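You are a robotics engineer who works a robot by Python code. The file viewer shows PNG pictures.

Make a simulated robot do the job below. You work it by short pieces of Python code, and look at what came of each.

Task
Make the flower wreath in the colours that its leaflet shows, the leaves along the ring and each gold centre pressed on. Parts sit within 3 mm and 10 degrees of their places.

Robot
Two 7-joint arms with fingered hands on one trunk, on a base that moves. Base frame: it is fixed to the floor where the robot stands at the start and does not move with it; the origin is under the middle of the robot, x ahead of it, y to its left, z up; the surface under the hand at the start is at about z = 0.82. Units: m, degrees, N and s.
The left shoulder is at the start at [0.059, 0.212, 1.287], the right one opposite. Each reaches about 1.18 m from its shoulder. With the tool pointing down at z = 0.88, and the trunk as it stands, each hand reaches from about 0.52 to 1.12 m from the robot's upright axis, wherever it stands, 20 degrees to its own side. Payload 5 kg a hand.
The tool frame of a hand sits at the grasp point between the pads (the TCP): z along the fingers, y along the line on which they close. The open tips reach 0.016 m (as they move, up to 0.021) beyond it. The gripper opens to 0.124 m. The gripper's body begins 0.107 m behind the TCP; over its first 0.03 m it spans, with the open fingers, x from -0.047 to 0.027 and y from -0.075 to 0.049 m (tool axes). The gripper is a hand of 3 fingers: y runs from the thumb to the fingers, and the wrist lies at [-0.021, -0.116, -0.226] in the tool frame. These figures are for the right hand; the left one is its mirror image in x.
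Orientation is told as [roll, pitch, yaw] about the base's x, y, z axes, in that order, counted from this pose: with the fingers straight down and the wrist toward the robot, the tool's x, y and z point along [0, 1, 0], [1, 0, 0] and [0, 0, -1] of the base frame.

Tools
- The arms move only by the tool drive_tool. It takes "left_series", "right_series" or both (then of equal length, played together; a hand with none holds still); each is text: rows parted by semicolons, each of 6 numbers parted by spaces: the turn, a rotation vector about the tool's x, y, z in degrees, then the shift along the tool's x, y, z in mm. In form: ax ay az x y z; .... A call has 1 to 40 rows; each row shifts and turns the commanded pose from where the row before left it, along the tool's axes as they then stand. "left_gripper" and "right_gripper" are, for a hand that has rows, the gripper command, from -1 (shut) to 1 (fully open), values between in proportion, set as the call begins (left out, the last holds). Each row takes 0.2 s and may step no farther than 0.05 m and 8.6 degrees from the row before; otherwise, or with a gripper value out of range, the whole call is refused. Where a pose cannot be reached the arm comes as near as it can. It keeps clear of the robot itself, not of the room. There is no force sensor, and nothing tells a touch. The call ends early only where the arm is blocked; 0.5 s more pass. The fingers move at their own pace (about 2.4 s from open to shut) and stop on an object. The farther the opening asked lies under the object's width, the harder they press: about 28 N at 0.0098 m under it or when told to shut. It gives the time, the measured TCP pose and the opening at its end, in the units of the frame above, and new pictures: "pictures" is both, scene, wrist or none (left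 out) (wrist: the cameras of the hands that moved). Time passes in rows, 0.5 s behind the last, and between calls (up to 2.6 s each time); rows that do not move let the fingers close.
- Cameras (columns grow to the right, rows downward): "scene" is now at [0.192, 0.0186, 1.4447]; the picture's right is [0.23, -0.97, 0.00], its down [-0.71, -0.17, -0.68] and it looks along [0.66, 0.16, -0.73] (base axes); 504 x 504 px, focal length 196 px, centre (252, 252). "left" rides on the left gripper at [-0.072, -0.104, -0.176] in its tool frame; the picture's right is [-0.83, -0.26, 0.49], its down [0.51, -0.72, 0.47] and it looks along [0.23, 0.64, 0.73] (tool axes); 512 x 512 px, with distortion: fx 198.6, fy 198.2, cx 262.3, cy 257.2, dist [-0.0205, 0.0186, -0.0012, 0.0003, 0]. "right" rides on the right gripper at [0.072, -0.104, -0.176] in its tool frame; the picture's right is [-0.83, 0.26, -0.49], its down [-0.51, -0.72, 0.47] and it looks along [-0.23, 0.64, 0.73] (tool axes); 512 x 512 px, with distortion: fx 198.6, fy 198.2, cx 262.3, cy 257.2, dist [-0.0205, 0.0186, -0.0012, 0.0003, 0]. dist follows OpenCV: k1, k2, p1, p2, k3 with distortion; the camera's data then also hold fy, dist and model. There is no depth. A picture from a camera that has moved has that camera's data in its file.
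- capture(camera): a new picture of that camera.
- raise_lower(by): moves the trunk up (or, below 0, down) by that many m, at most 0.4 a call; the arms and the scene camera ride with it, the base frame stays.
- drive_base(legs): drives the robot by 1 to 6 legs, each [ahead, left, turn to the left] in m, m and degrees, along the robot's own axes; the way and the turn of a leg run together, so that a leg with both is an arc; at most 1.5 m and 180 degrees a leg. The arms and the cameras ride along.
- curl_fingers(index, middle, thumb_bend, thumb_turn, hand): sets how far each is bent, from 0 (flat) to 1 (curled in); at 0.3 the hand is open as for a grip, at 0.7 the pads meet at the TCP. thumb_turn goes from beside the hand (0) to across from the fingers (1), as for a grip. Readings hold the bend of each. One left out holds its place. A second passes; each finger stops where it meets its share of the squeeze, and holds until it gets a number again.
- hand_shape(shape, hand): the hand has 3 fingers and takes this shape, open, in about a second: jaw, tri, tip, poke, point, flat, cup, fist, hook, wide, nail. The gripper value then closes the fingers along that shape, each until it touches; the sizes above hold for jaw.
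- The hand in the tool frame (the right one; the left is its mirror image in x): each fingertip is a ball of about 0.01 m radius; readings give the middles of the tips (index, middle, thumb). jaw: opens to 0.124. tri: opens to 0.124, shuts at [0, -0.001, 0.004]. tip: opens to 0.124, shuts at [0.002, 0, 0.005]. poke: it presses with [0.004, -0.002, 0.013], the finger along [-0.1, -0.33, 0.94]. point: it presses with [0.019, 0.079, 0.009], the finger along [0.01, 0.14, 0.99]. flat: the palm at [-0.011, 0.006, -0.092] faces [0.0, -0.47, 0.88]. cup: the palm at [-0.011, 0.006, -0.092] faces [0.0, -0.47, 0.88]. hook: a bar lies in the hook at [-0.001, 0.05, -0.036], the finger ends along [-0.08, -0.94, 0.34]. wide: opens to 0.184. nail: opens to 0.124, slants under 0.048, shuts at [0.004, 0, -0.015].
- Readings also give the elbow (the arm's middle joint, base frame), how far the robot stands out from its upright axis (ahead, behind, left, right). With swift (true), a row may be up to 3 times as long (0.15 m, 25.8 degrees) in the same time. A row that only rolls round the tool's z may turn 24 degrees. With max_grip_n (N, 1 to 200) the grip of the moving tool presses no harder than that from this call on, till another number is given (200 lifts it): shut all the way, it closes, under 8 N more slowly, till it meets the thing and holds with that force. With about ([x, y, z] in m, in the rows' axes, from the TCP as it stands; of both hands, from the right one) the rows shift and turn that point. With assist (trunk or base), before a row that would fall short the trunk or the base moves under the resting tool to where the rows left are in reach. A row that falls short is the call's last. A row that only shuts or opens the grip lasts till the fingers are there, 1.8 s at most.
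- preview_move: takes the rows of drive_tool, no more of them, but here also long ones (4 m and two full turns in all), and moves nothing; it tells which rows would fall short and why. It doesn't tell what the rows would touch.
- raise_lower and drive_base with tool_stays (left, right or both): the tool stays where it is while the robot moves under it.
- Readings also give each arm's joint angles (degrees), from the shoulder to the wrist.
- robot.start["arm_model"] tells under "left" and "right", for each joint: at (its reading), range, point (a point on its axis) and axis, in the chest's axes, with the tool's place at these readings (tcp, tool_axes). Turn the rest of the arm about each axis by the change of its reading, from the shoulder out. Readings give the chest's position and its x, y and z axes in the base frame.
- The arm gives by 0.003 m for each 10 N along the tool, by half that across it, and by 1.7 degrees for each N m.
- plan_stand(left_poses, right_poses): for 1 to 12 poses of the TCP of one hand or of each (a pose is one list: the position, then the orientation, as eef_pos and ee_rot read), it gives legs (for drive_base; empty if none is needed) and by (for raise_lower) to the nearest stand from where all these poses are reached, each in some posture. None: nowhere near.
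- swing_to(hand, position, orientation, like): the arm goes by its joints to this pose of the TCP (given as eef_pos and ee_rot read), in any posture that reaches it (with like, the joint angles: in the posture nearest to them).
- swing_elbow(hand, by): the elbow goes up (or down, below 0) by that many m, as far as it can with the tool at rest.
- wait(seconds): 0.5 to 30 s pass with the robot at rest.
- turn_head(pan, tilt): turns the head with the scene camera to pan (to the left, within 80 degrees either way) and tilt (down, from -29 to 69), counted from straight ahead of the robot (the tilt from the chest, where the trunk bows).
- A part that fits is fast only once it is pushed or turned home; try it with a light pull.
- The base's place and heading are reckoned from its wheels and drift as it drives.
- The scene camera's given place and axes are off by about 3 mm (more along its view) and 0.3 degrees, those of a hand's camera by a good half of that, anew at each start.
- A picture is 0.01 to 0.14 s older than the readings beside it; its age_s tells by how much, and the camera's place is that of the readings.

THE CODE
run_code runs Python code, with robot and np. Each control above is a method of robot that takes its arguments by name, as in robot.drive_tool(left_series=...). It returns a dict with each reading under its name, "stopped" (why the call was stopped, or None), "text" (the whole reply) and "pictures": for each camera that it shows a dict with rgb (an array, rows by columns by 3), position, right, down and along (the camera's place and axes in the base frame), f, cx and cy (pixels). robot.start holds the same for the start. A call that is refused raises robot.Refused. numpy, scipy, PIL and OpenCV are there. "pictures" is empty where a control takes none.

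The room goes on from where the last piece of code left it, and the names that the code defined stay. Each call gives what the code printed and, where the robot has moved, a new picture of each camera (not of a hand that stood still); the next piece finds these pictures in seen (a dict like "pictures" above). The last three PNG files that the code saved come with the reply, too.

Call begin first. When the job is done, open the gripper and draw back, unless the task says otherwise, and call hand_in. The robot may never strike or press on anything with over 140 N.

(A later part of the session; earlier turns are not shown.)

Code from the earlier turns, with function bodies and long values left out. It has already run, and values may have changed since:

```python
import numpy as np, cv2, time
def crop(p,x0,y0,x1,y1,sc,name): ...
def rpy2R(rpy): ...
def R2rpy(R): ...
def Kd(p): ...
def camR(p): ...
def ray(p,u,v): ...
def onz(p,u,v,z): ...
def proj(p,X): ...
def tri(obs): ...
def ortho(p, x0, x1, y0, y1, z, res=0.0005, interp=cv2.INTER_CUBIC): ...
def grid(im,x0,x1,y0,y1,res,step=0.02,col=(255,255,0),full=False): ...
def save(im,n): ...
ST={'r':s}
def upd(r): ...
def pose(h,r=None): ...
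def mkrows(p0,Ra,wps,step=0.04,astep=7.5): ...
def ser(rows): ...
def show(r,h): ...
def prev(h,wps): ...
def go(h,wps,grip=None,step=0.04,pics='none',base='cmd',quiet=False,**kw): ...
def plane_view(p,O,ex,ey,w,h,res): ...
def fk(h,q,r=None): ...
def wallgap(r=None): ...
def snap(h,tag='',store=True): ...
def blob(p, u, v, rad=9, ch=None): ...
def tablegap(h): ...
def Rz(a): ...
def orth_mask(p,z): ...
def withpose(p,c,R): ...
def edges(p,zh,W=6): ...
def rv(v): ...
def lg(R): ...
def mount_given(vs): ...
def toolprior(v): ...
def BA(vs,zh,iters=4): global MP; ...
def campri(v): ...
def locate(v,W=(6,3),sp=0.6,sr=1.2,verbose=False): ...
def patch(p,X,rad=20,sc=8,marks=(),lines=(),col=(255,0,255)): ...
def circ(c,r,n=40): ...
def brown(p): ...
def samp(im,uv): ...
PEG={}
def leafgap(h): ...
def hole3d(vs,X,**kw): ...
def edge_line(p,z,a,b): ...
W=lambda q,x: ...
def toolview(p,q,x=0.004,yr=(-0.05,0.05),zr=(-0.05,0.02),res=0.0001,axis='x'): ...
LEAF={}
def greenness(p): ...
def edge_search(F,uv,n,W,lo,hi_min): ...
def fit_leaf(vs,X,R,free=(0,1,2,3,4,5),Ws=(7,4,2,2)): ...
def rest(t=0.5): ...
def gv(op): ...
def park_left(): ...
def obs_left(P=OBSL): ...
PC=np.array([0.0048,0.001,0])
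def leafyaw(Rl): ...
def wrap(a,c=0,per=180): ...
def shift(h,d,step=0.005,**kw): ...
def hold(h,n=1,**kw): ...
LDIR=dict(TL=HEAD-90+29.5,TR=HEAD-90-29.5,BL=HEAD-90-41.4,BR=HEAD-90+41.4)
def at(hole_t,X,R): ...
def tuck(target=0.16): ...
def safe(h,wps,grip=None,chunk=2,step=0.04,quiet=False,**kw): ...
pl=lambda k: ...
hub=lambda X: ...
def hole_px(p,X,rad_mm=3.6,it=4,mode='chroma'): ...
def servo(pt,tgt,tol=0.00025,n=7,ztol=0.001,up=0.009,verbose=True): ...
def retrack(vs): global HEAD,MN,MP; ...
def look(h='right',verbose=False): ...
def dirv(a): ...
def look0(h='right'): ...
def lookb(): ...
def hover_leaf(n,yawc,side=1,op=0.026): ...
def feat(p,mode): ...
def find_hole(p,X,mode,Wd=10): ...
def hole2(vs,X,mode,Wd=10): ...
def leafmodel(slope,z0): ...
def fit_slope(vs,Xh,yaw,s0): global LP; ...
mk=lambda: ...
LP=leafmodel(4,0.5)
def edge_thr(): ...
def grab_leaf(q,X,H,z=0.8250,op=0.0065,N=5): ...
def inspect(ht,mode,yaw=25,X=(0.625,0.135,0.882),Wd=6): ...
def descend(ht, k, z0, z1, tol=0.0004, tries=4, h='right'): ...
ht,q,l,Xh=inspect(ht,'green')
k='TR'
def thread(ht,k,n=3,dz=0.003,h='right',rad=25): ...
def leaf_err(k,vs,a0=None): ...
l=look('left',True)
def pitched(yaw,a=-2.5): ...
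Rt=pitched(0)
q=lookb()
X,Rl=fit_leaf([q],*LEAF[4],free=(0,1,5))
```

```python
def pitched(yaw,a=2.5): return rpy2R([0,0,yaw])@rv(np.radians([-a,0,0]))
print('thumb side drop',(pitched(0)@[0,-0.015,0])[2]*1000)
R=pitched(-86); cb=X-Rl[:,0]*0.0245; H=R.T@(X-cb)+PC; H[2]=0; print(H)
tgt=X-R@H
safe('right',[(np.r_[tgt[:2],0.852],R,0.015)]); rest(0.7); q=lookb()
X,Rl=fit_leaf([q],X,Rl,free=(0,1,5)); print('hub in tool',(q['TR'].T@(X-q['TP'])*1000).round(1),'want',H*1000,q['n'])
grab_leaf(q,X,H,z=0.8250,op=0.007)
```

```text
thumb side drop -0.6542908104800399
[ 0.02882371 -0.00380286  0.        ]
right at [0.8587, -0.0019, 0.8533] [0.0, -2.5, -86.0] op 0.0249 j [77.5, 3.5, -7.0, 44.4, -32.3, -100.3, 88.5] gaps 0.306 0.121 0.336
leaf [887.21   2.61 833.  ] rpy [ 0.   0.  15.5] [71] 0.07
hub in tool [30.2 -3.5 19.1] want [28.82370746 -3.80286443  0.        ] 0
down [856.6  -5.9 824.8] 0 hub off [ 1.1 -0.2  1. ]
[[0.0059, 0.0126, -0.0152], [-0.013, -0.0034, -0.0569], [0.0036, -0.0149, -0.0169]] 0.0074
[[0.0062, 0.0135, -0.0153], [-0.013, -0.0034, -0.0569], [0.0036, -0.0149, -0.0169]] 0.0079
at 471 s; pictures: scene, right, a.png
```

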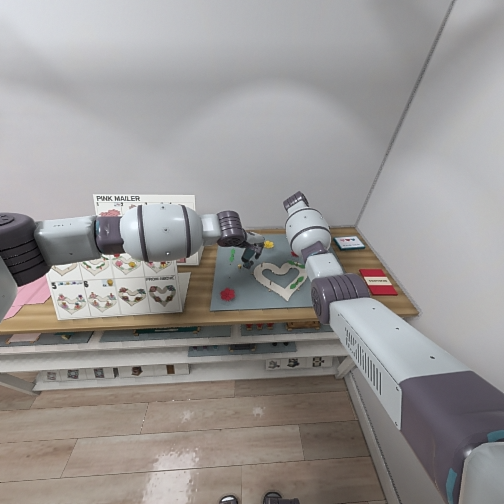

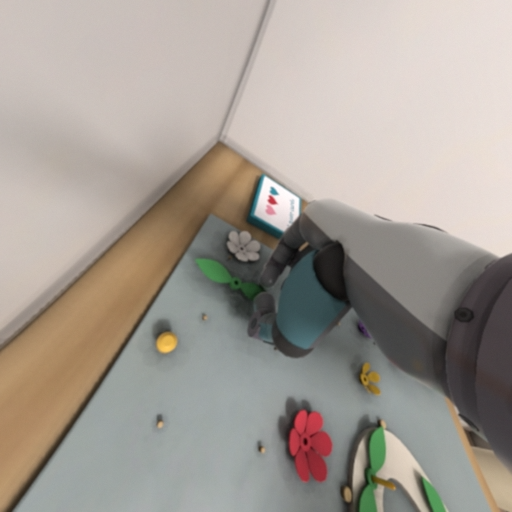

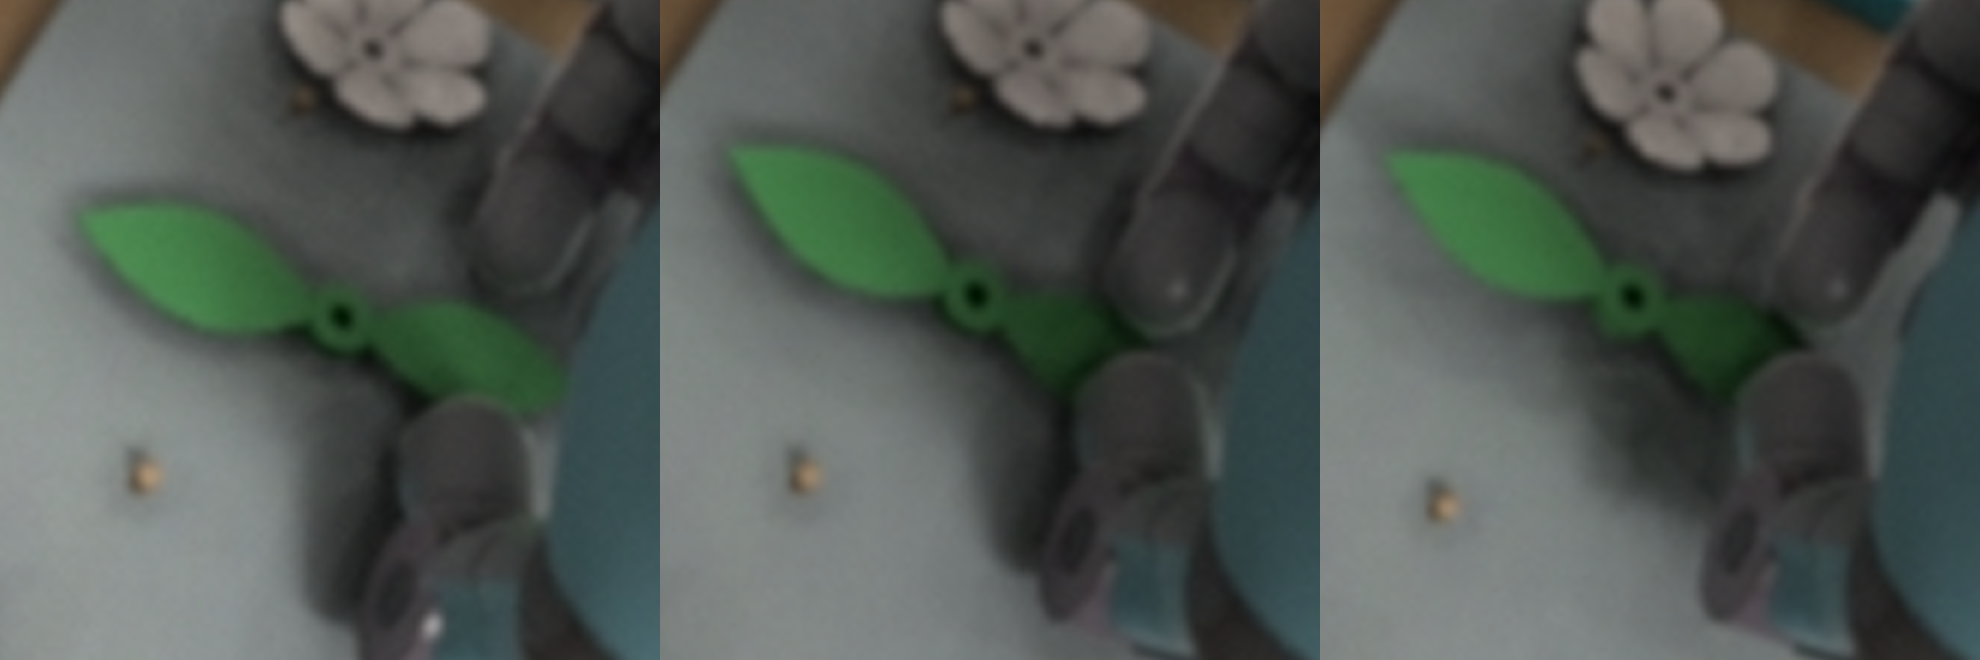

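```python
shift('right',[0,0,0.035],0.008)
safe('right',[([0.76,0.04,0.88],[0,0,-40],0.02)])
ht,q,l,Xh=inspect(np.array([0.034,0.0,-0.005]),'green',Wd=8)
X,Rl=fit_leaf([q,l],Xh,Rz(115),free=(3,4,5)); dy=wrap(leafyaw(Rl)-(R2rpy(q['TR'])[2]+90)); print('in-hand yaw',dy,ST['r']['right_opening'])
save(np.hstack([patch(p,Xh,45,9,marks=[*(X+LP@Rl.T)],lines=[circ(Xh,0.0024),circ(Xh,0.0058)]) for p in (q,l)]),'a.png')
```

```text
right at [0.7597, 0.0414, 0.8789] [-0.1, 0.0, -40.2] op 0.0079 j [56.2, 12.5, -12.5, 89.4, -12.5, -98.0, 50.1] gaps 0.236 0.07 0.335
hole in tool [38.57  1.16 -7.89] [[0.39, -0.25], [0.33, 0.29]]
hole in tool [ 38.04  -2.3  -14.36] [[-1.56, 0.92], [-1.24, -1.17]]
leaf [619.75 139.3  892.14] rpy [ -0.9  24.1 121.4] [3, 2] 0.15
in-hand yaw 6.648971737187466 0.0079
at 480 s; pictures: scene, right, a.png
```

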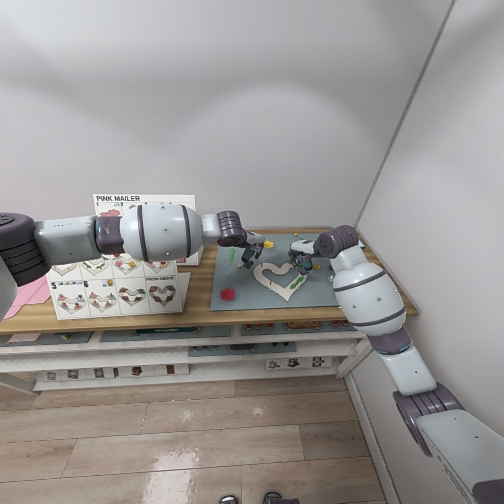

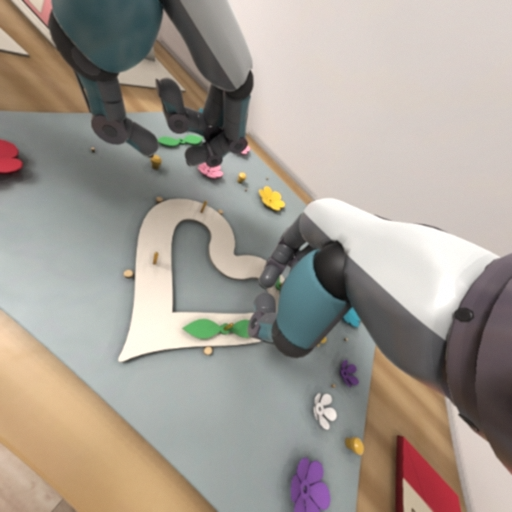

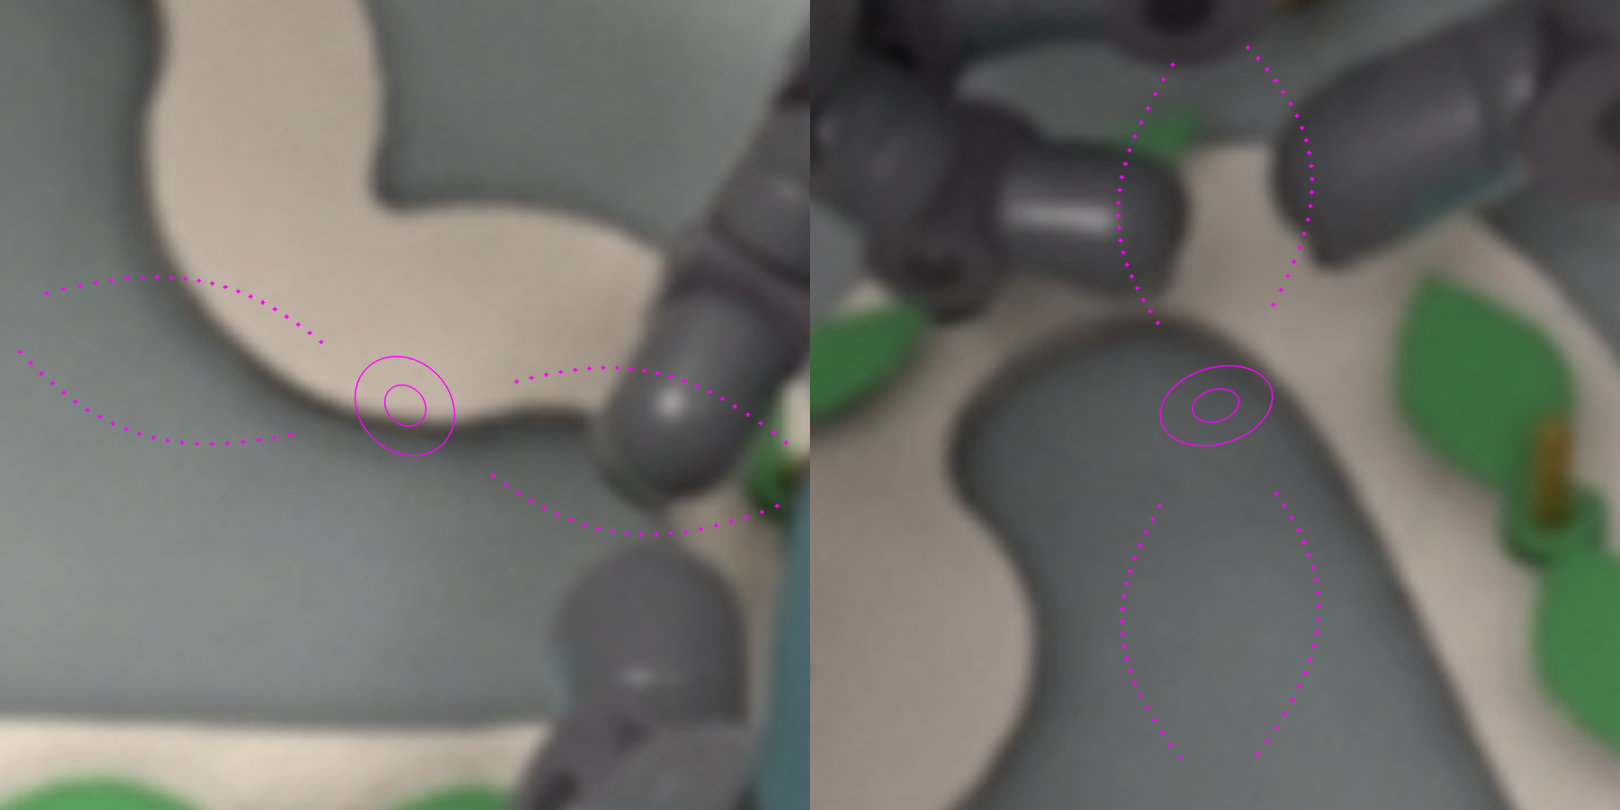

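```python
safe('right',[([0.66,0.02,0.95],[0,0,10]),([0.78,-0.07,0.97],[0,0,-10])],grip=gv(0.026)); rest(0.7)
q=look(verbose=True); l=look('left',True)
save(np.hstack([grid(ortho(v,0.60,0.98,-0.15,0.25,0.833,0.00045),0.60,0.98,-0.15,0.25,0.00045,0.04) for v in (q,l)]),'a.png')
```

```text
tuck 0.109 -> 0.207
right at [0.7784, -0.067, 0.9717] [-0.1, 0.2, -9.8] op 0.0265 j [59.6, 16.3, 4.7, 91.3, 6.2, -93.1, 8.8] gaps 0.194 0.103 0.501
locate right 56 0.084 [-0.5  1.8  0.4  1.2  0.4 -0.5] TCP [778.26 -65.12 970.99]
locate left 303 0.049 [ 0.1  0.4  0.2 -0.1 -0.1  0.3] TCP [641.35 282.52 899.87]
at 487 s; pictures: scene, right, a.png
```

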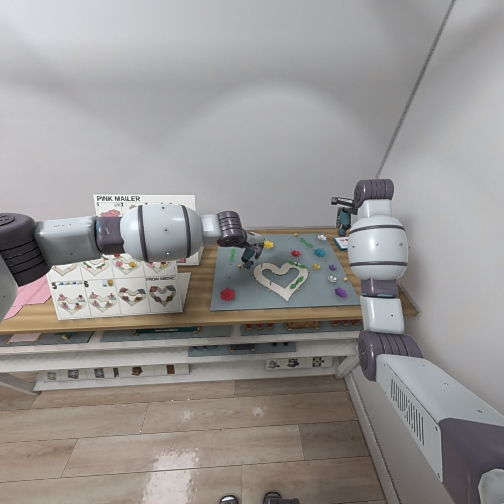

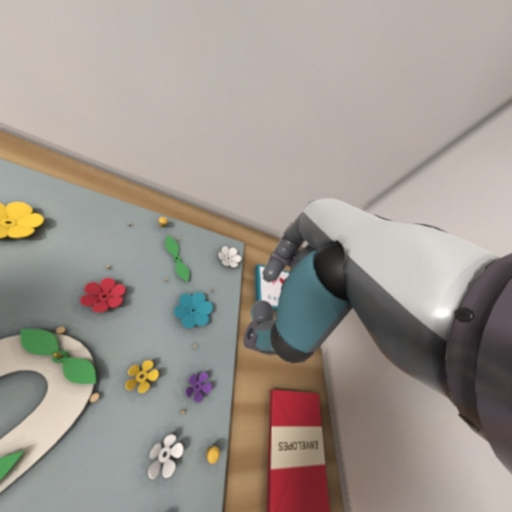

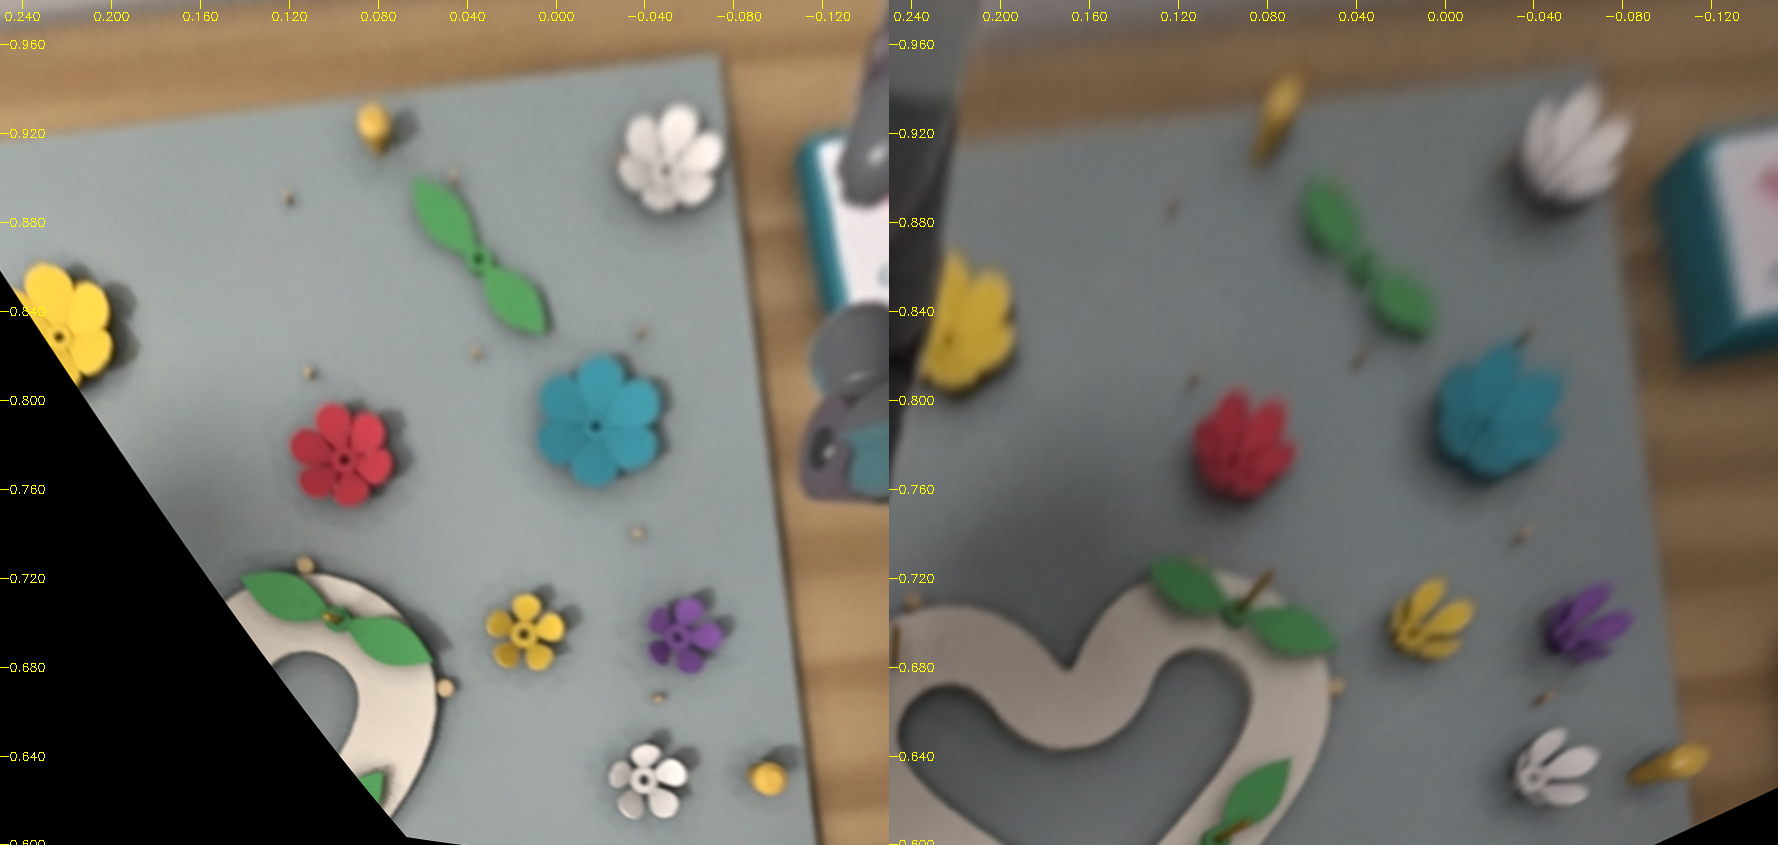

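```python
q1=q
safe('right',[([0.83,-0.02,0.905],[0,0,-50])]); rest(0.7); q=lookb()
safe('right',[([0.84,-0.03,0.90],[0,0,10])]); rest(0.7); q2=lookb()
print(q['n'],q2['n'])
X0=np.array([0.864,0.035,0.833])
# put the three views in one frame by the red flower's hole, then fit
def anchor(p,Xref,mode='lum'):
    uv,_=hole_px(p,np.r_[onz(p,*find_hole(p,Xref,mode,6),Xref[2])],mode=mode); d=Xref-onz(p,*uv,Xref[2]); return withpose(p,p['position']+d,camR(p)),d
vs=[]
for p in (q1,q,q2):
    a,d=anchor(p,np.array([0.7735,0.095,0.8329])); vs.append(a); print(d)
Xh,res=hole2(vs,X0,'lum',5); print(Xh,res); fit_slope(vs,Xh,40,0)
save(np.hstack([patch(p,Xh,45,7) for p in (q,q2,l)]),'a.png')
```

```text
right at [0.8293, -0.0188, 0.9052] [-0.2, 0.1, -50.1] op 0.0265 j [65.6, 11.0, -7.2, 74.5, -17.7, -95.6, 52.2] gaps 0.247 0.085 0.39
right at [0.8399, -0.0283, 0.9001] [-0.1, 0.0, 9.8] op 0.0265 j [63.3, 22.4, -6.7, 75.5, 24.9, -77.6, -2.2] gaps 0.156 0.099 0.507
0 0
[ 0.00015921 -0.00029617  0.        ]
[-0.00011246  0.00322561  0.        ]
[-0.00127403  0.00137718  0.        ]
[0.8642236  0.03472587 0.8319845 ] [[-0.05, 0.08], [-0.1, 0.16], [0.24, -0.09]]
slope 4.2  mid-blade over hole 1.4 mm  yaw 39.7 roll 2.4 pitch 1.4 [84, 84, 84] 0.18
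at 494 s; pictures: scene, right, a.png
```

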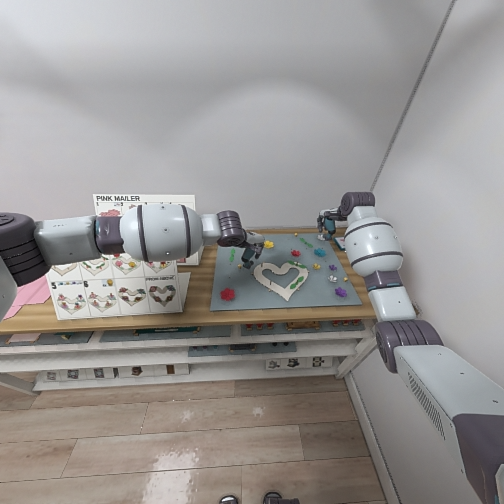

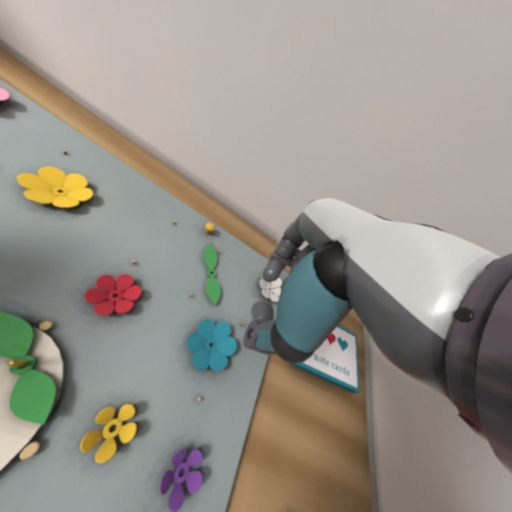

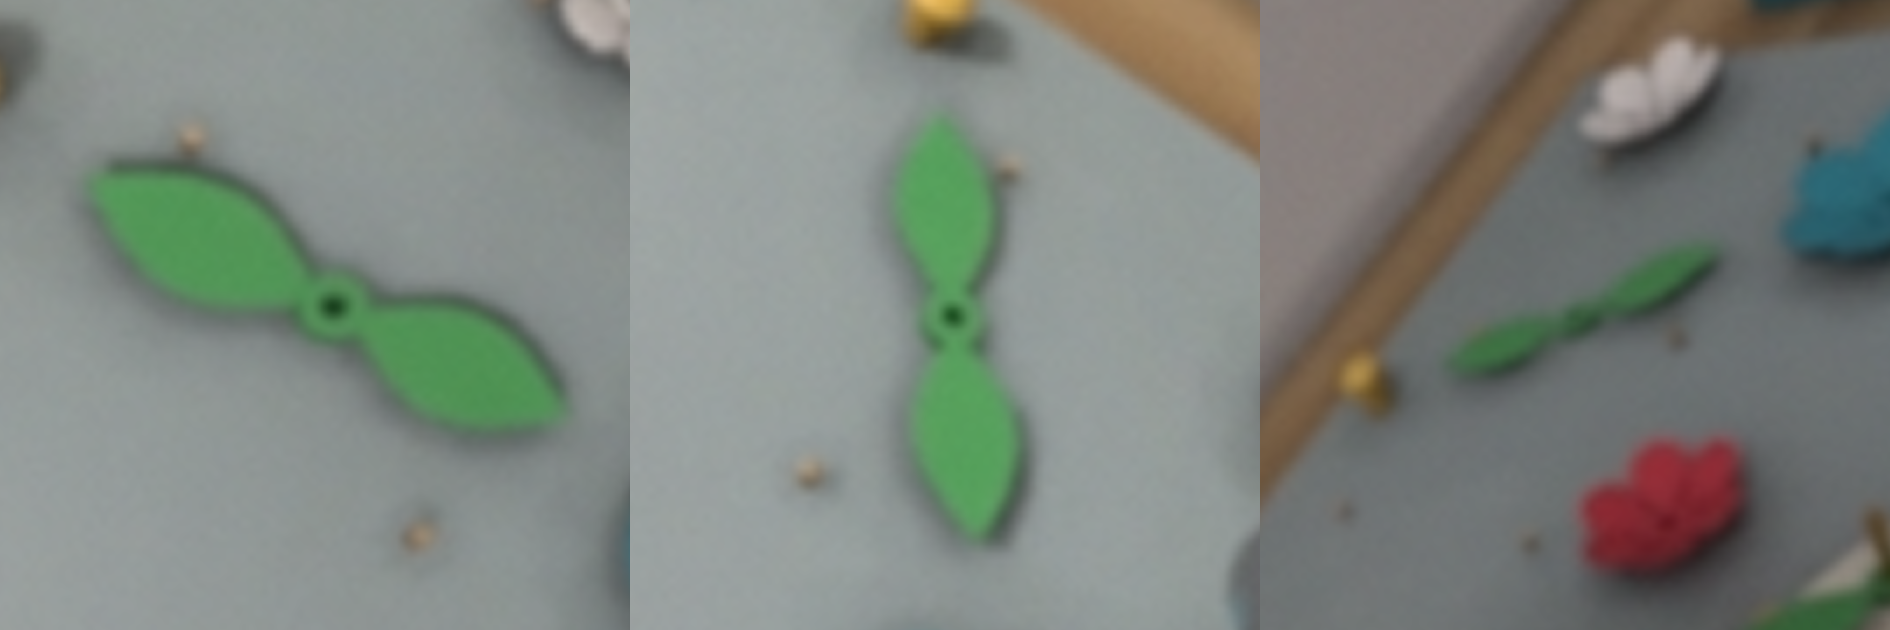

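```python
LEAF[4]=(np.r_[Xh[:2]+[0,-0.003],0.833],Rz(39.7))
def hover_leaf(n,yawc,off=0.0225,op=0.026,a=1.5):
    X,Rl=LEAF[n]; yaw=wrap(leafyaw(Rl)+90,yawc); R=pitched(yaw,a); H=PC+[off,0,0]; tgt=X-R@H
    safe('right',[(np.r_[tgt[:2],0.90],R)],grip=gv(op)); rest(0.6)
    q=lookb(); X,Rl=fit_leaf([q],np.r_[X[:2],0.833],Rl,free=(0,1,5))
    if np.linalg.norm(X-LEAF[n][0])>0.006: raise RuntimeError('leaf moved')
    tgt=X-R@H
    safe('right',[(np.r_[tgt[:2],0.852],R,0.02)]); rest(0.7); q=lookb()
    X,Rl=fit_leaf([q],X,Rl,free=(0,1,5)); LEAF[n]=(X,Rl)
    Xh=onz(q,*hole_px(q,X,mode='lum')[0],0.8329); print('hole-outline',((Xh-X)*1000).round(1))
    print('hub in tool',(q['TR'].T@(Xh-q['TP'])*1000).round(1),'want',H*1000)
    return q,Xh,H
def grab_leaf(q,X,H,z=0.8250,N=4):
    d=X-W(q,H); shift('right',[d[0],d[1],0.842-q['TP'][2]],0.006); shift('right',[0,0,-0.006],0.003); rest()
    q=lookb(); X=onz(q,*hole_px(q,X,mode='lum')[0],0.8329); d=X-W(q,H); print('hub off',(q['TR'].T@d*1000).round(1))
    shift('right',[d[0],d[1],-0.004],0.002); shift('right',[0,0,z-q['TP'][2]+0.004],0.002); rest(); qa=lookb(); print('down',(qa['TP']*1000).round(1),qa['n'])
    hold('right',1,right_gripper=-1,max_grip_n=N); rest(2.0); print(ST['r']['right_fingertips'],ST['r']['right_opening'])
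    qb=lookb(); shift('right',[0,0,0.016],0.008); rest(2.0); qc=lookb(); print(ST['r']['right_fingertips'],ST['r']['right_opening'])
    save(np.hstack([patch(p,W(p,H),55,6) for p in (qa,qb,qc)]),'a.png')
q,X,H=hover_leaf(4,-50)
grab_leaf(q,X,H)
```

```text
right at [0.8415, 0.0179, 0.8996] [-0.1, -1.4, -50.5] op 0.0265 j [67.3, 10.5, -12.3, 71.5, -17.2, -95.1, 57.3] gaps 0.253 0.086 0.35
leaf [864.64  32.47 833.  ] rpy [ 0.   0.  40.2] [84] 0.09
right at [0.8427, 0.0172, 0.852] [-0.1, -1.5, -50.4] op 0.0265 j [65.3, 10.0, -12.5, 68.7, -18.0, -90.7, 59.3] gaps 0.257 0.07 0.35
leaf [863.81  32.52 833.  ] rpy [ 0.   0.  40.1] [67] 0.06
hole-outline [-0.   0.2 -0.1]
hub in tool [26.7  2.1 18.9] want [27.3  1.   0. ]
hub off [ 0.3 -0.8  3.3]
down [841.2  16.2 828.8] 0
[[0.0069, 0.0059, -0.0136], [-0.0126, -0.0035, -0.0657], [0.0033, -0.0099, -0.017]] 0.0
[[0.0069, 0.0059, -0.0136], [-0.0126, -0.0035, -0.0657], [0.0033, -0.0099, -0.017]] 0.0
at 513 s; pictures: scene, right, a.png
```

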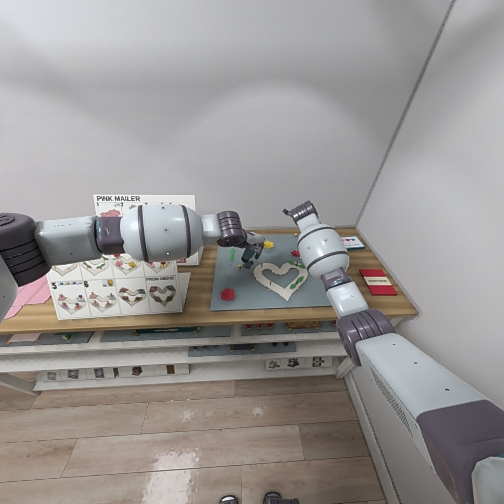

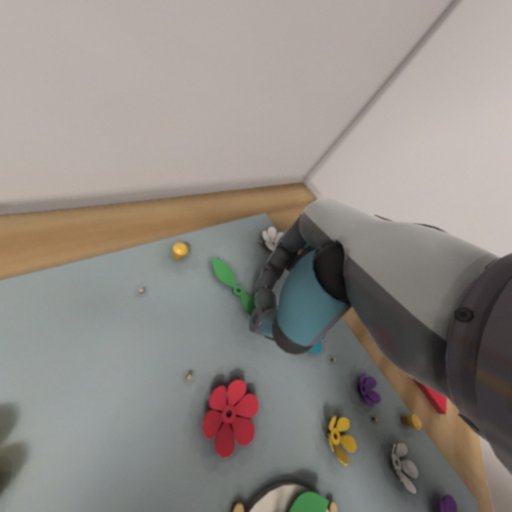

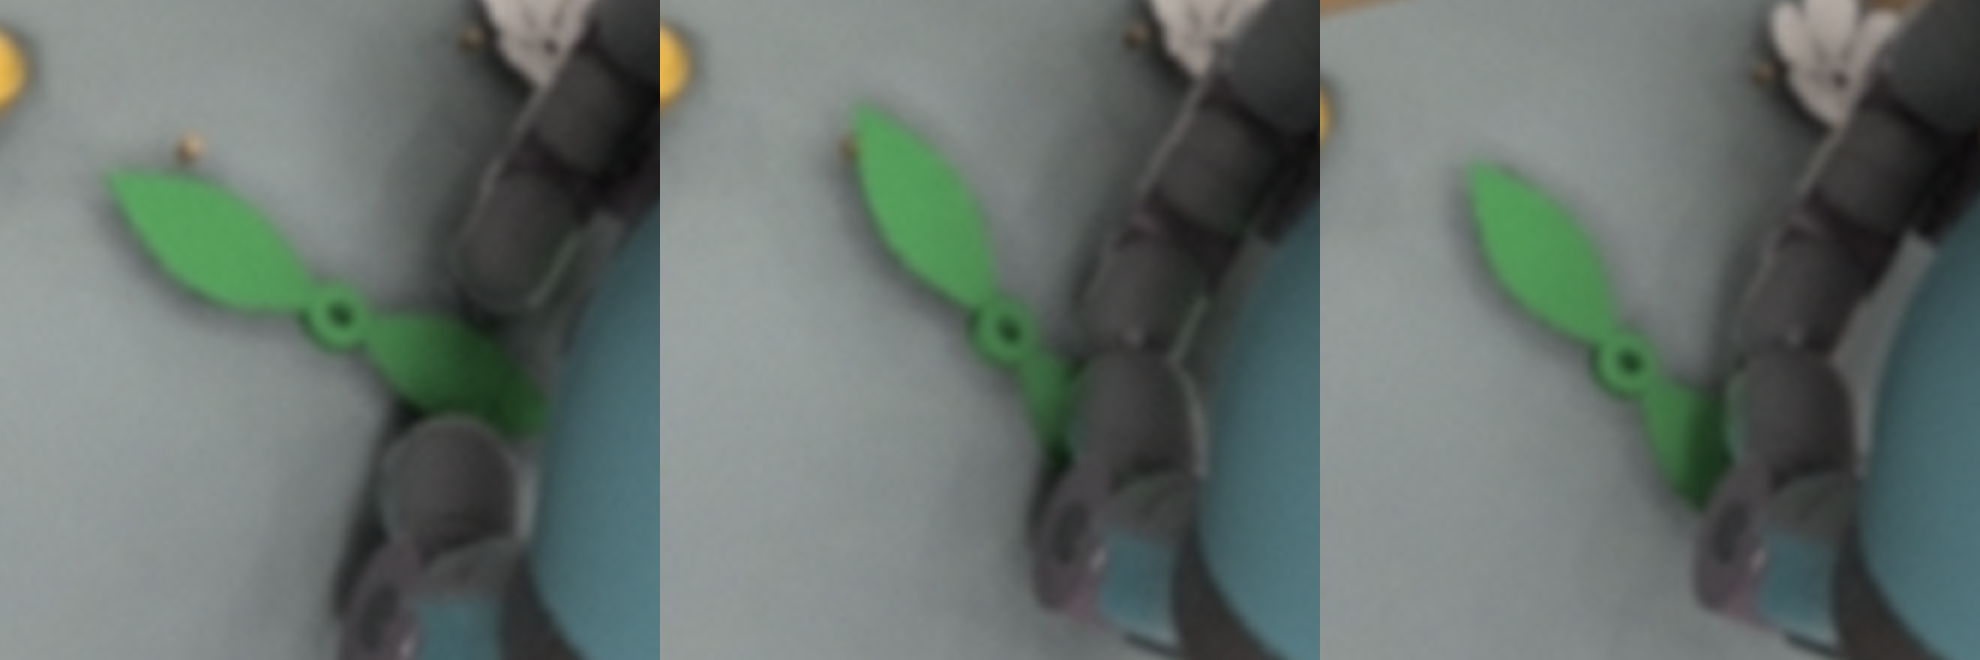

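```python
CRUMBS=np.array([(0.891,0.120),(0.901,0.045),(0.822,0.035),(0.813,0.110),(0.831,-0.038),(0.741,-0.037),(0.666,-0.046),(0.910,-0.031),(0.615,0.377),(0.686,0.382),(0.773,0.406),(0.783,0.332),(0.791,0.259),(0.869,0.268),(0.850,0.415)])
shift('right',[0,0,0.045],0.015); hold('right',1,right_gripper=gv(0.026))
safe('right',[([0.815,-0.02,0.905],[0,0,-60])]); rest(0.7); q=lookb()
def green_blob(q,c0,rad=0.06):
    m=(greenness(q)>0.4); ys,xs=np.nonzero(m); P=np.array([onz(q,x,y,0.834) for x,y in zip(xs,ys)]); P=P[np.linalg.norm(P[:,:2]-c0,axis=1)<rad]
    c=P.mean(0); u=np.linalg.svd(P-c,full_matrices=False)[2][0]; return np.r_[c[:2],0.833],np.degrees(np.arctan2(u[1],u[0]))
c,a=green_blob(q,[0.865,0.035]); LEAF[4]=fit_leaf([q],c,Rz(wrap(a)),free=(0,1,5))
save(grid(ortho(q,0.78,0.98,-0.1,0.14,0.833,0.00025),0.78,0.98,-0.1,0.14,0.00025,0.02),'a.png')
```

```text
right at [0.8137, -0.0174, 0.9033] [0.1, -0.1, -60.3] op 0.0253 j [66.2, 13.6, -12.9, 74.7, -16.1, -102.2, 64.4] gaps 0.227 0.089 0.375
leaf [861.    34.18 833.  ] rpy [ 0.   0.  15.1] [84] 0.12
at 516 s; pictures: scene, right, a.png
```

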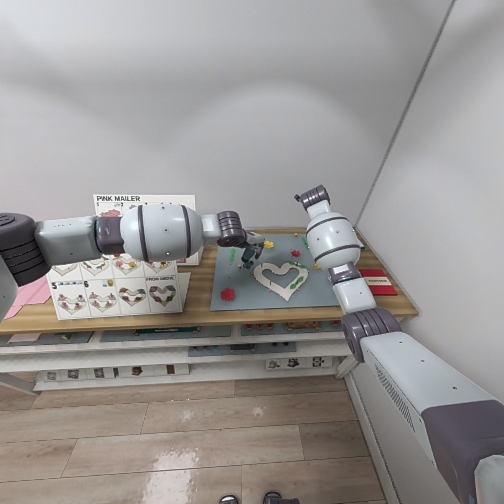

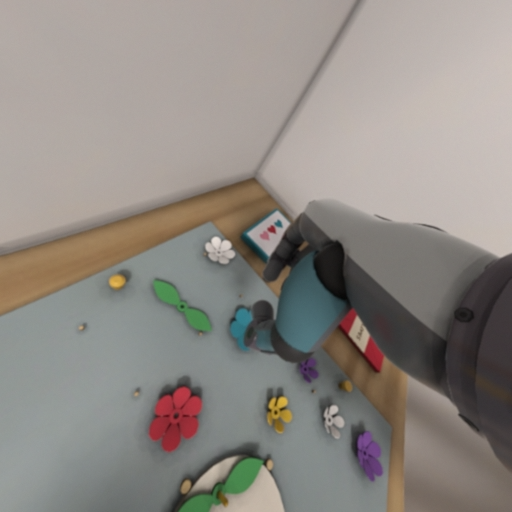

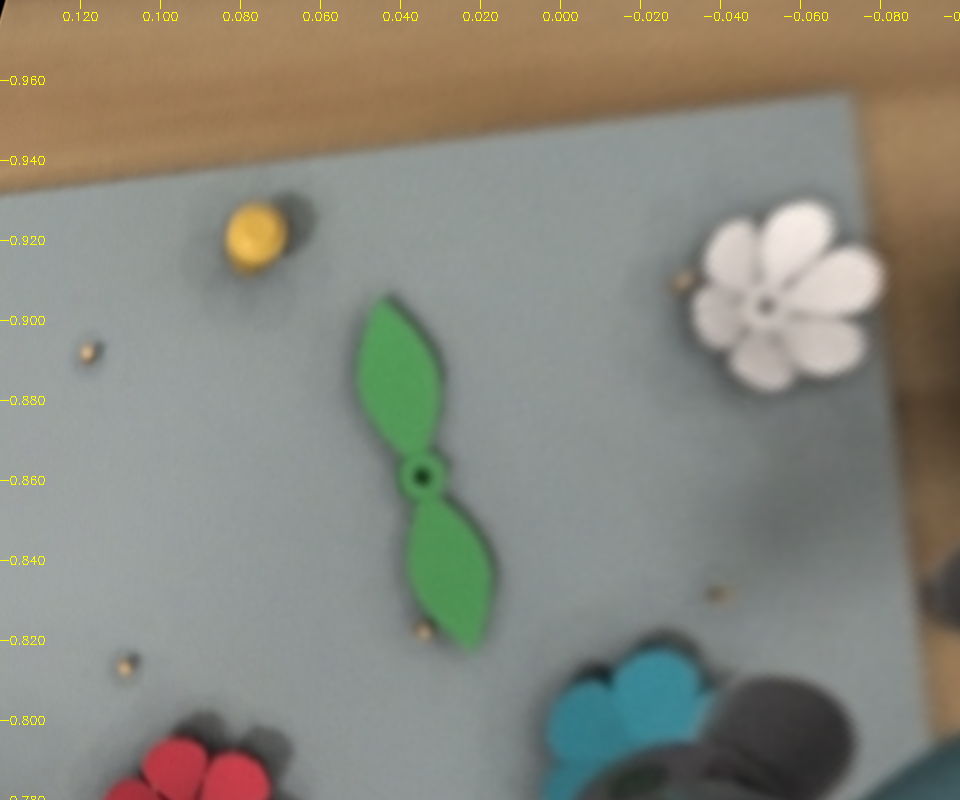

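```python
q,X,H=hover_leaf(4,-70,off=0.023)
grab_leaf(q,X,H)
```

```text
right at [0.8331, 0.0321, 0.8988] [-0.2, -1.9, -75.0] op 0.0253 j [72.4, 6.7, -14.2, 61.8, -24.6, -106.3, 78.7] gaps 0.284 0.102 0.307
leaf [861.92  34.4  833.  ] rpy [ 0.   0.  15.1] [84] 0.12
right at [0.8345, 0.0295, 0.8543] [-0.1, -1.6, -74.8] op 0.0253 j [70.8, 6.7, -14.9, 58.7, -23.8, -102.3, 81.5] gaps 0.285 0.088 0.31
leaf [861.52  33.79 833.  ] rpy [ 0.   0.  15.1] [68] 0.08
hole-outline [ 0.   0.1 -0.1]
hub in tool [28.   2.  18.9] want [27.8  1.   0. ]
hub off [0.  0.6 4.1]
down [835.1  27.6 826.5] 0
[[0.0061, 0.0117, -0.0144], [-0.0119, -0.0038, -0.0669], [0.0029, -0.0181, -0.0171]] 0.0081
[[0.0061, 0.0117, -0.0144], [-0.0119, -0.0038, -0.0669], [0.0029, -0.0176, -0.0156]] 0.0079
at 533 s; pictures: scene, right, a.png
```

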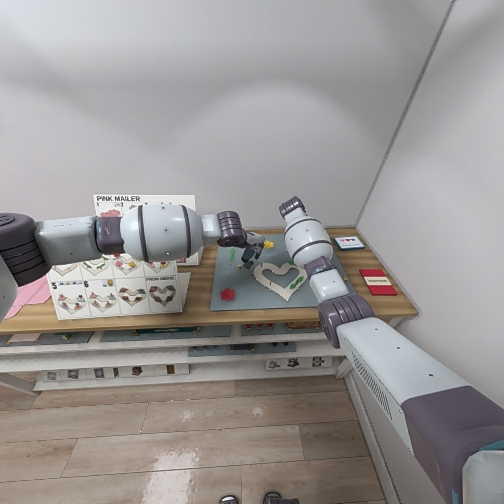

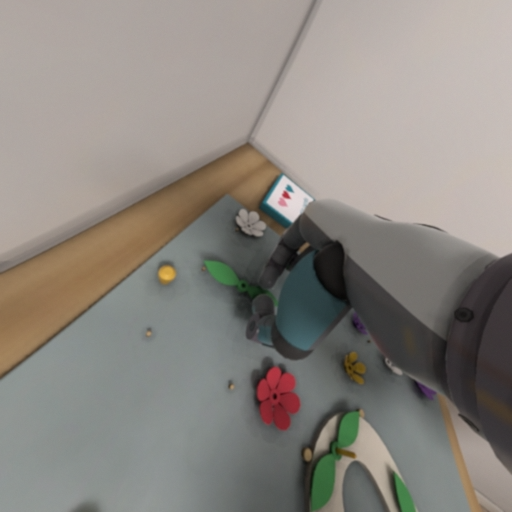

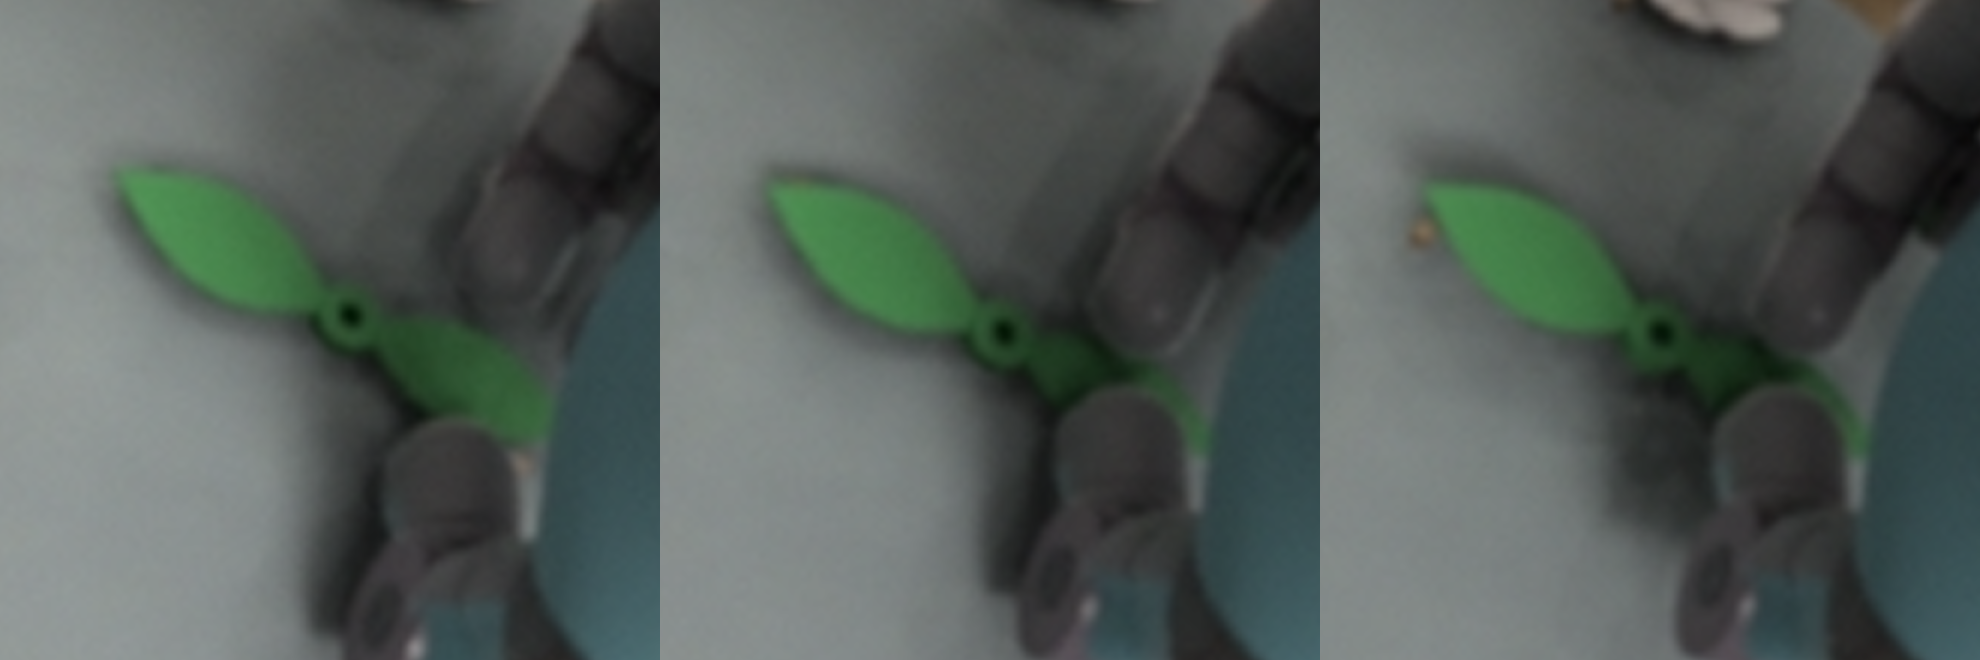

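```python
def check_grip(lo=0.003):
    o=ST['r']['right_opening']
    if o<lo: raise RuntimeError('grip lost %s'%o)
shift('right',[0,0,0.03],0.008); check_grip()
safe('right',[([0.76,0.05,0.875],[0,0,-40],0.02)]); check_grip()
ht,q,l,Xh=inspect(np.array([0.0275,-0.002,-0.005]),'green',Wd=6); check_grip()
X,Rl=fit_leaf([q,l],Xh,Rz(115),free=(3,4,5)); dy=wrap(leafyaw(Rl)-(R2rpy(q['TR'])[2]+90)); print('in-hand yaw',dy,ST['r']['right_opening'])
save(np.hstack([patch(p,Xh,45,9,marks=[*(X+LP@Rl.T)],lines=[circ(Xh,0.0024),circ(Xh,0.0058)]) for p in (q,l)]),'a.png')
```

```text
right at [0.7599, 0.0504, 0.8751] [-0.1, 0.1, -40.3] op 0.0079 j [57.2, 14.7, -16.3, 89.0, -9.3, -98.7, 53.9] gaps 0.221 0.07 0.327
hole in tool [22.42  9.85 -0.58] [[-0.46, 0.28], [-0.36, -0.35]]
hole in tool [23.9   7.84 -3.05] [[0.05, -0.03], [0.04, 0.04]]
leaf [636.37 137.84 881.01] rpy [38.  38.3 82.3] [20, 17] 0.26
in-hand yaw -32.5101729999123 0.0076
at 541 s; pictures: scene, right, a.png
```

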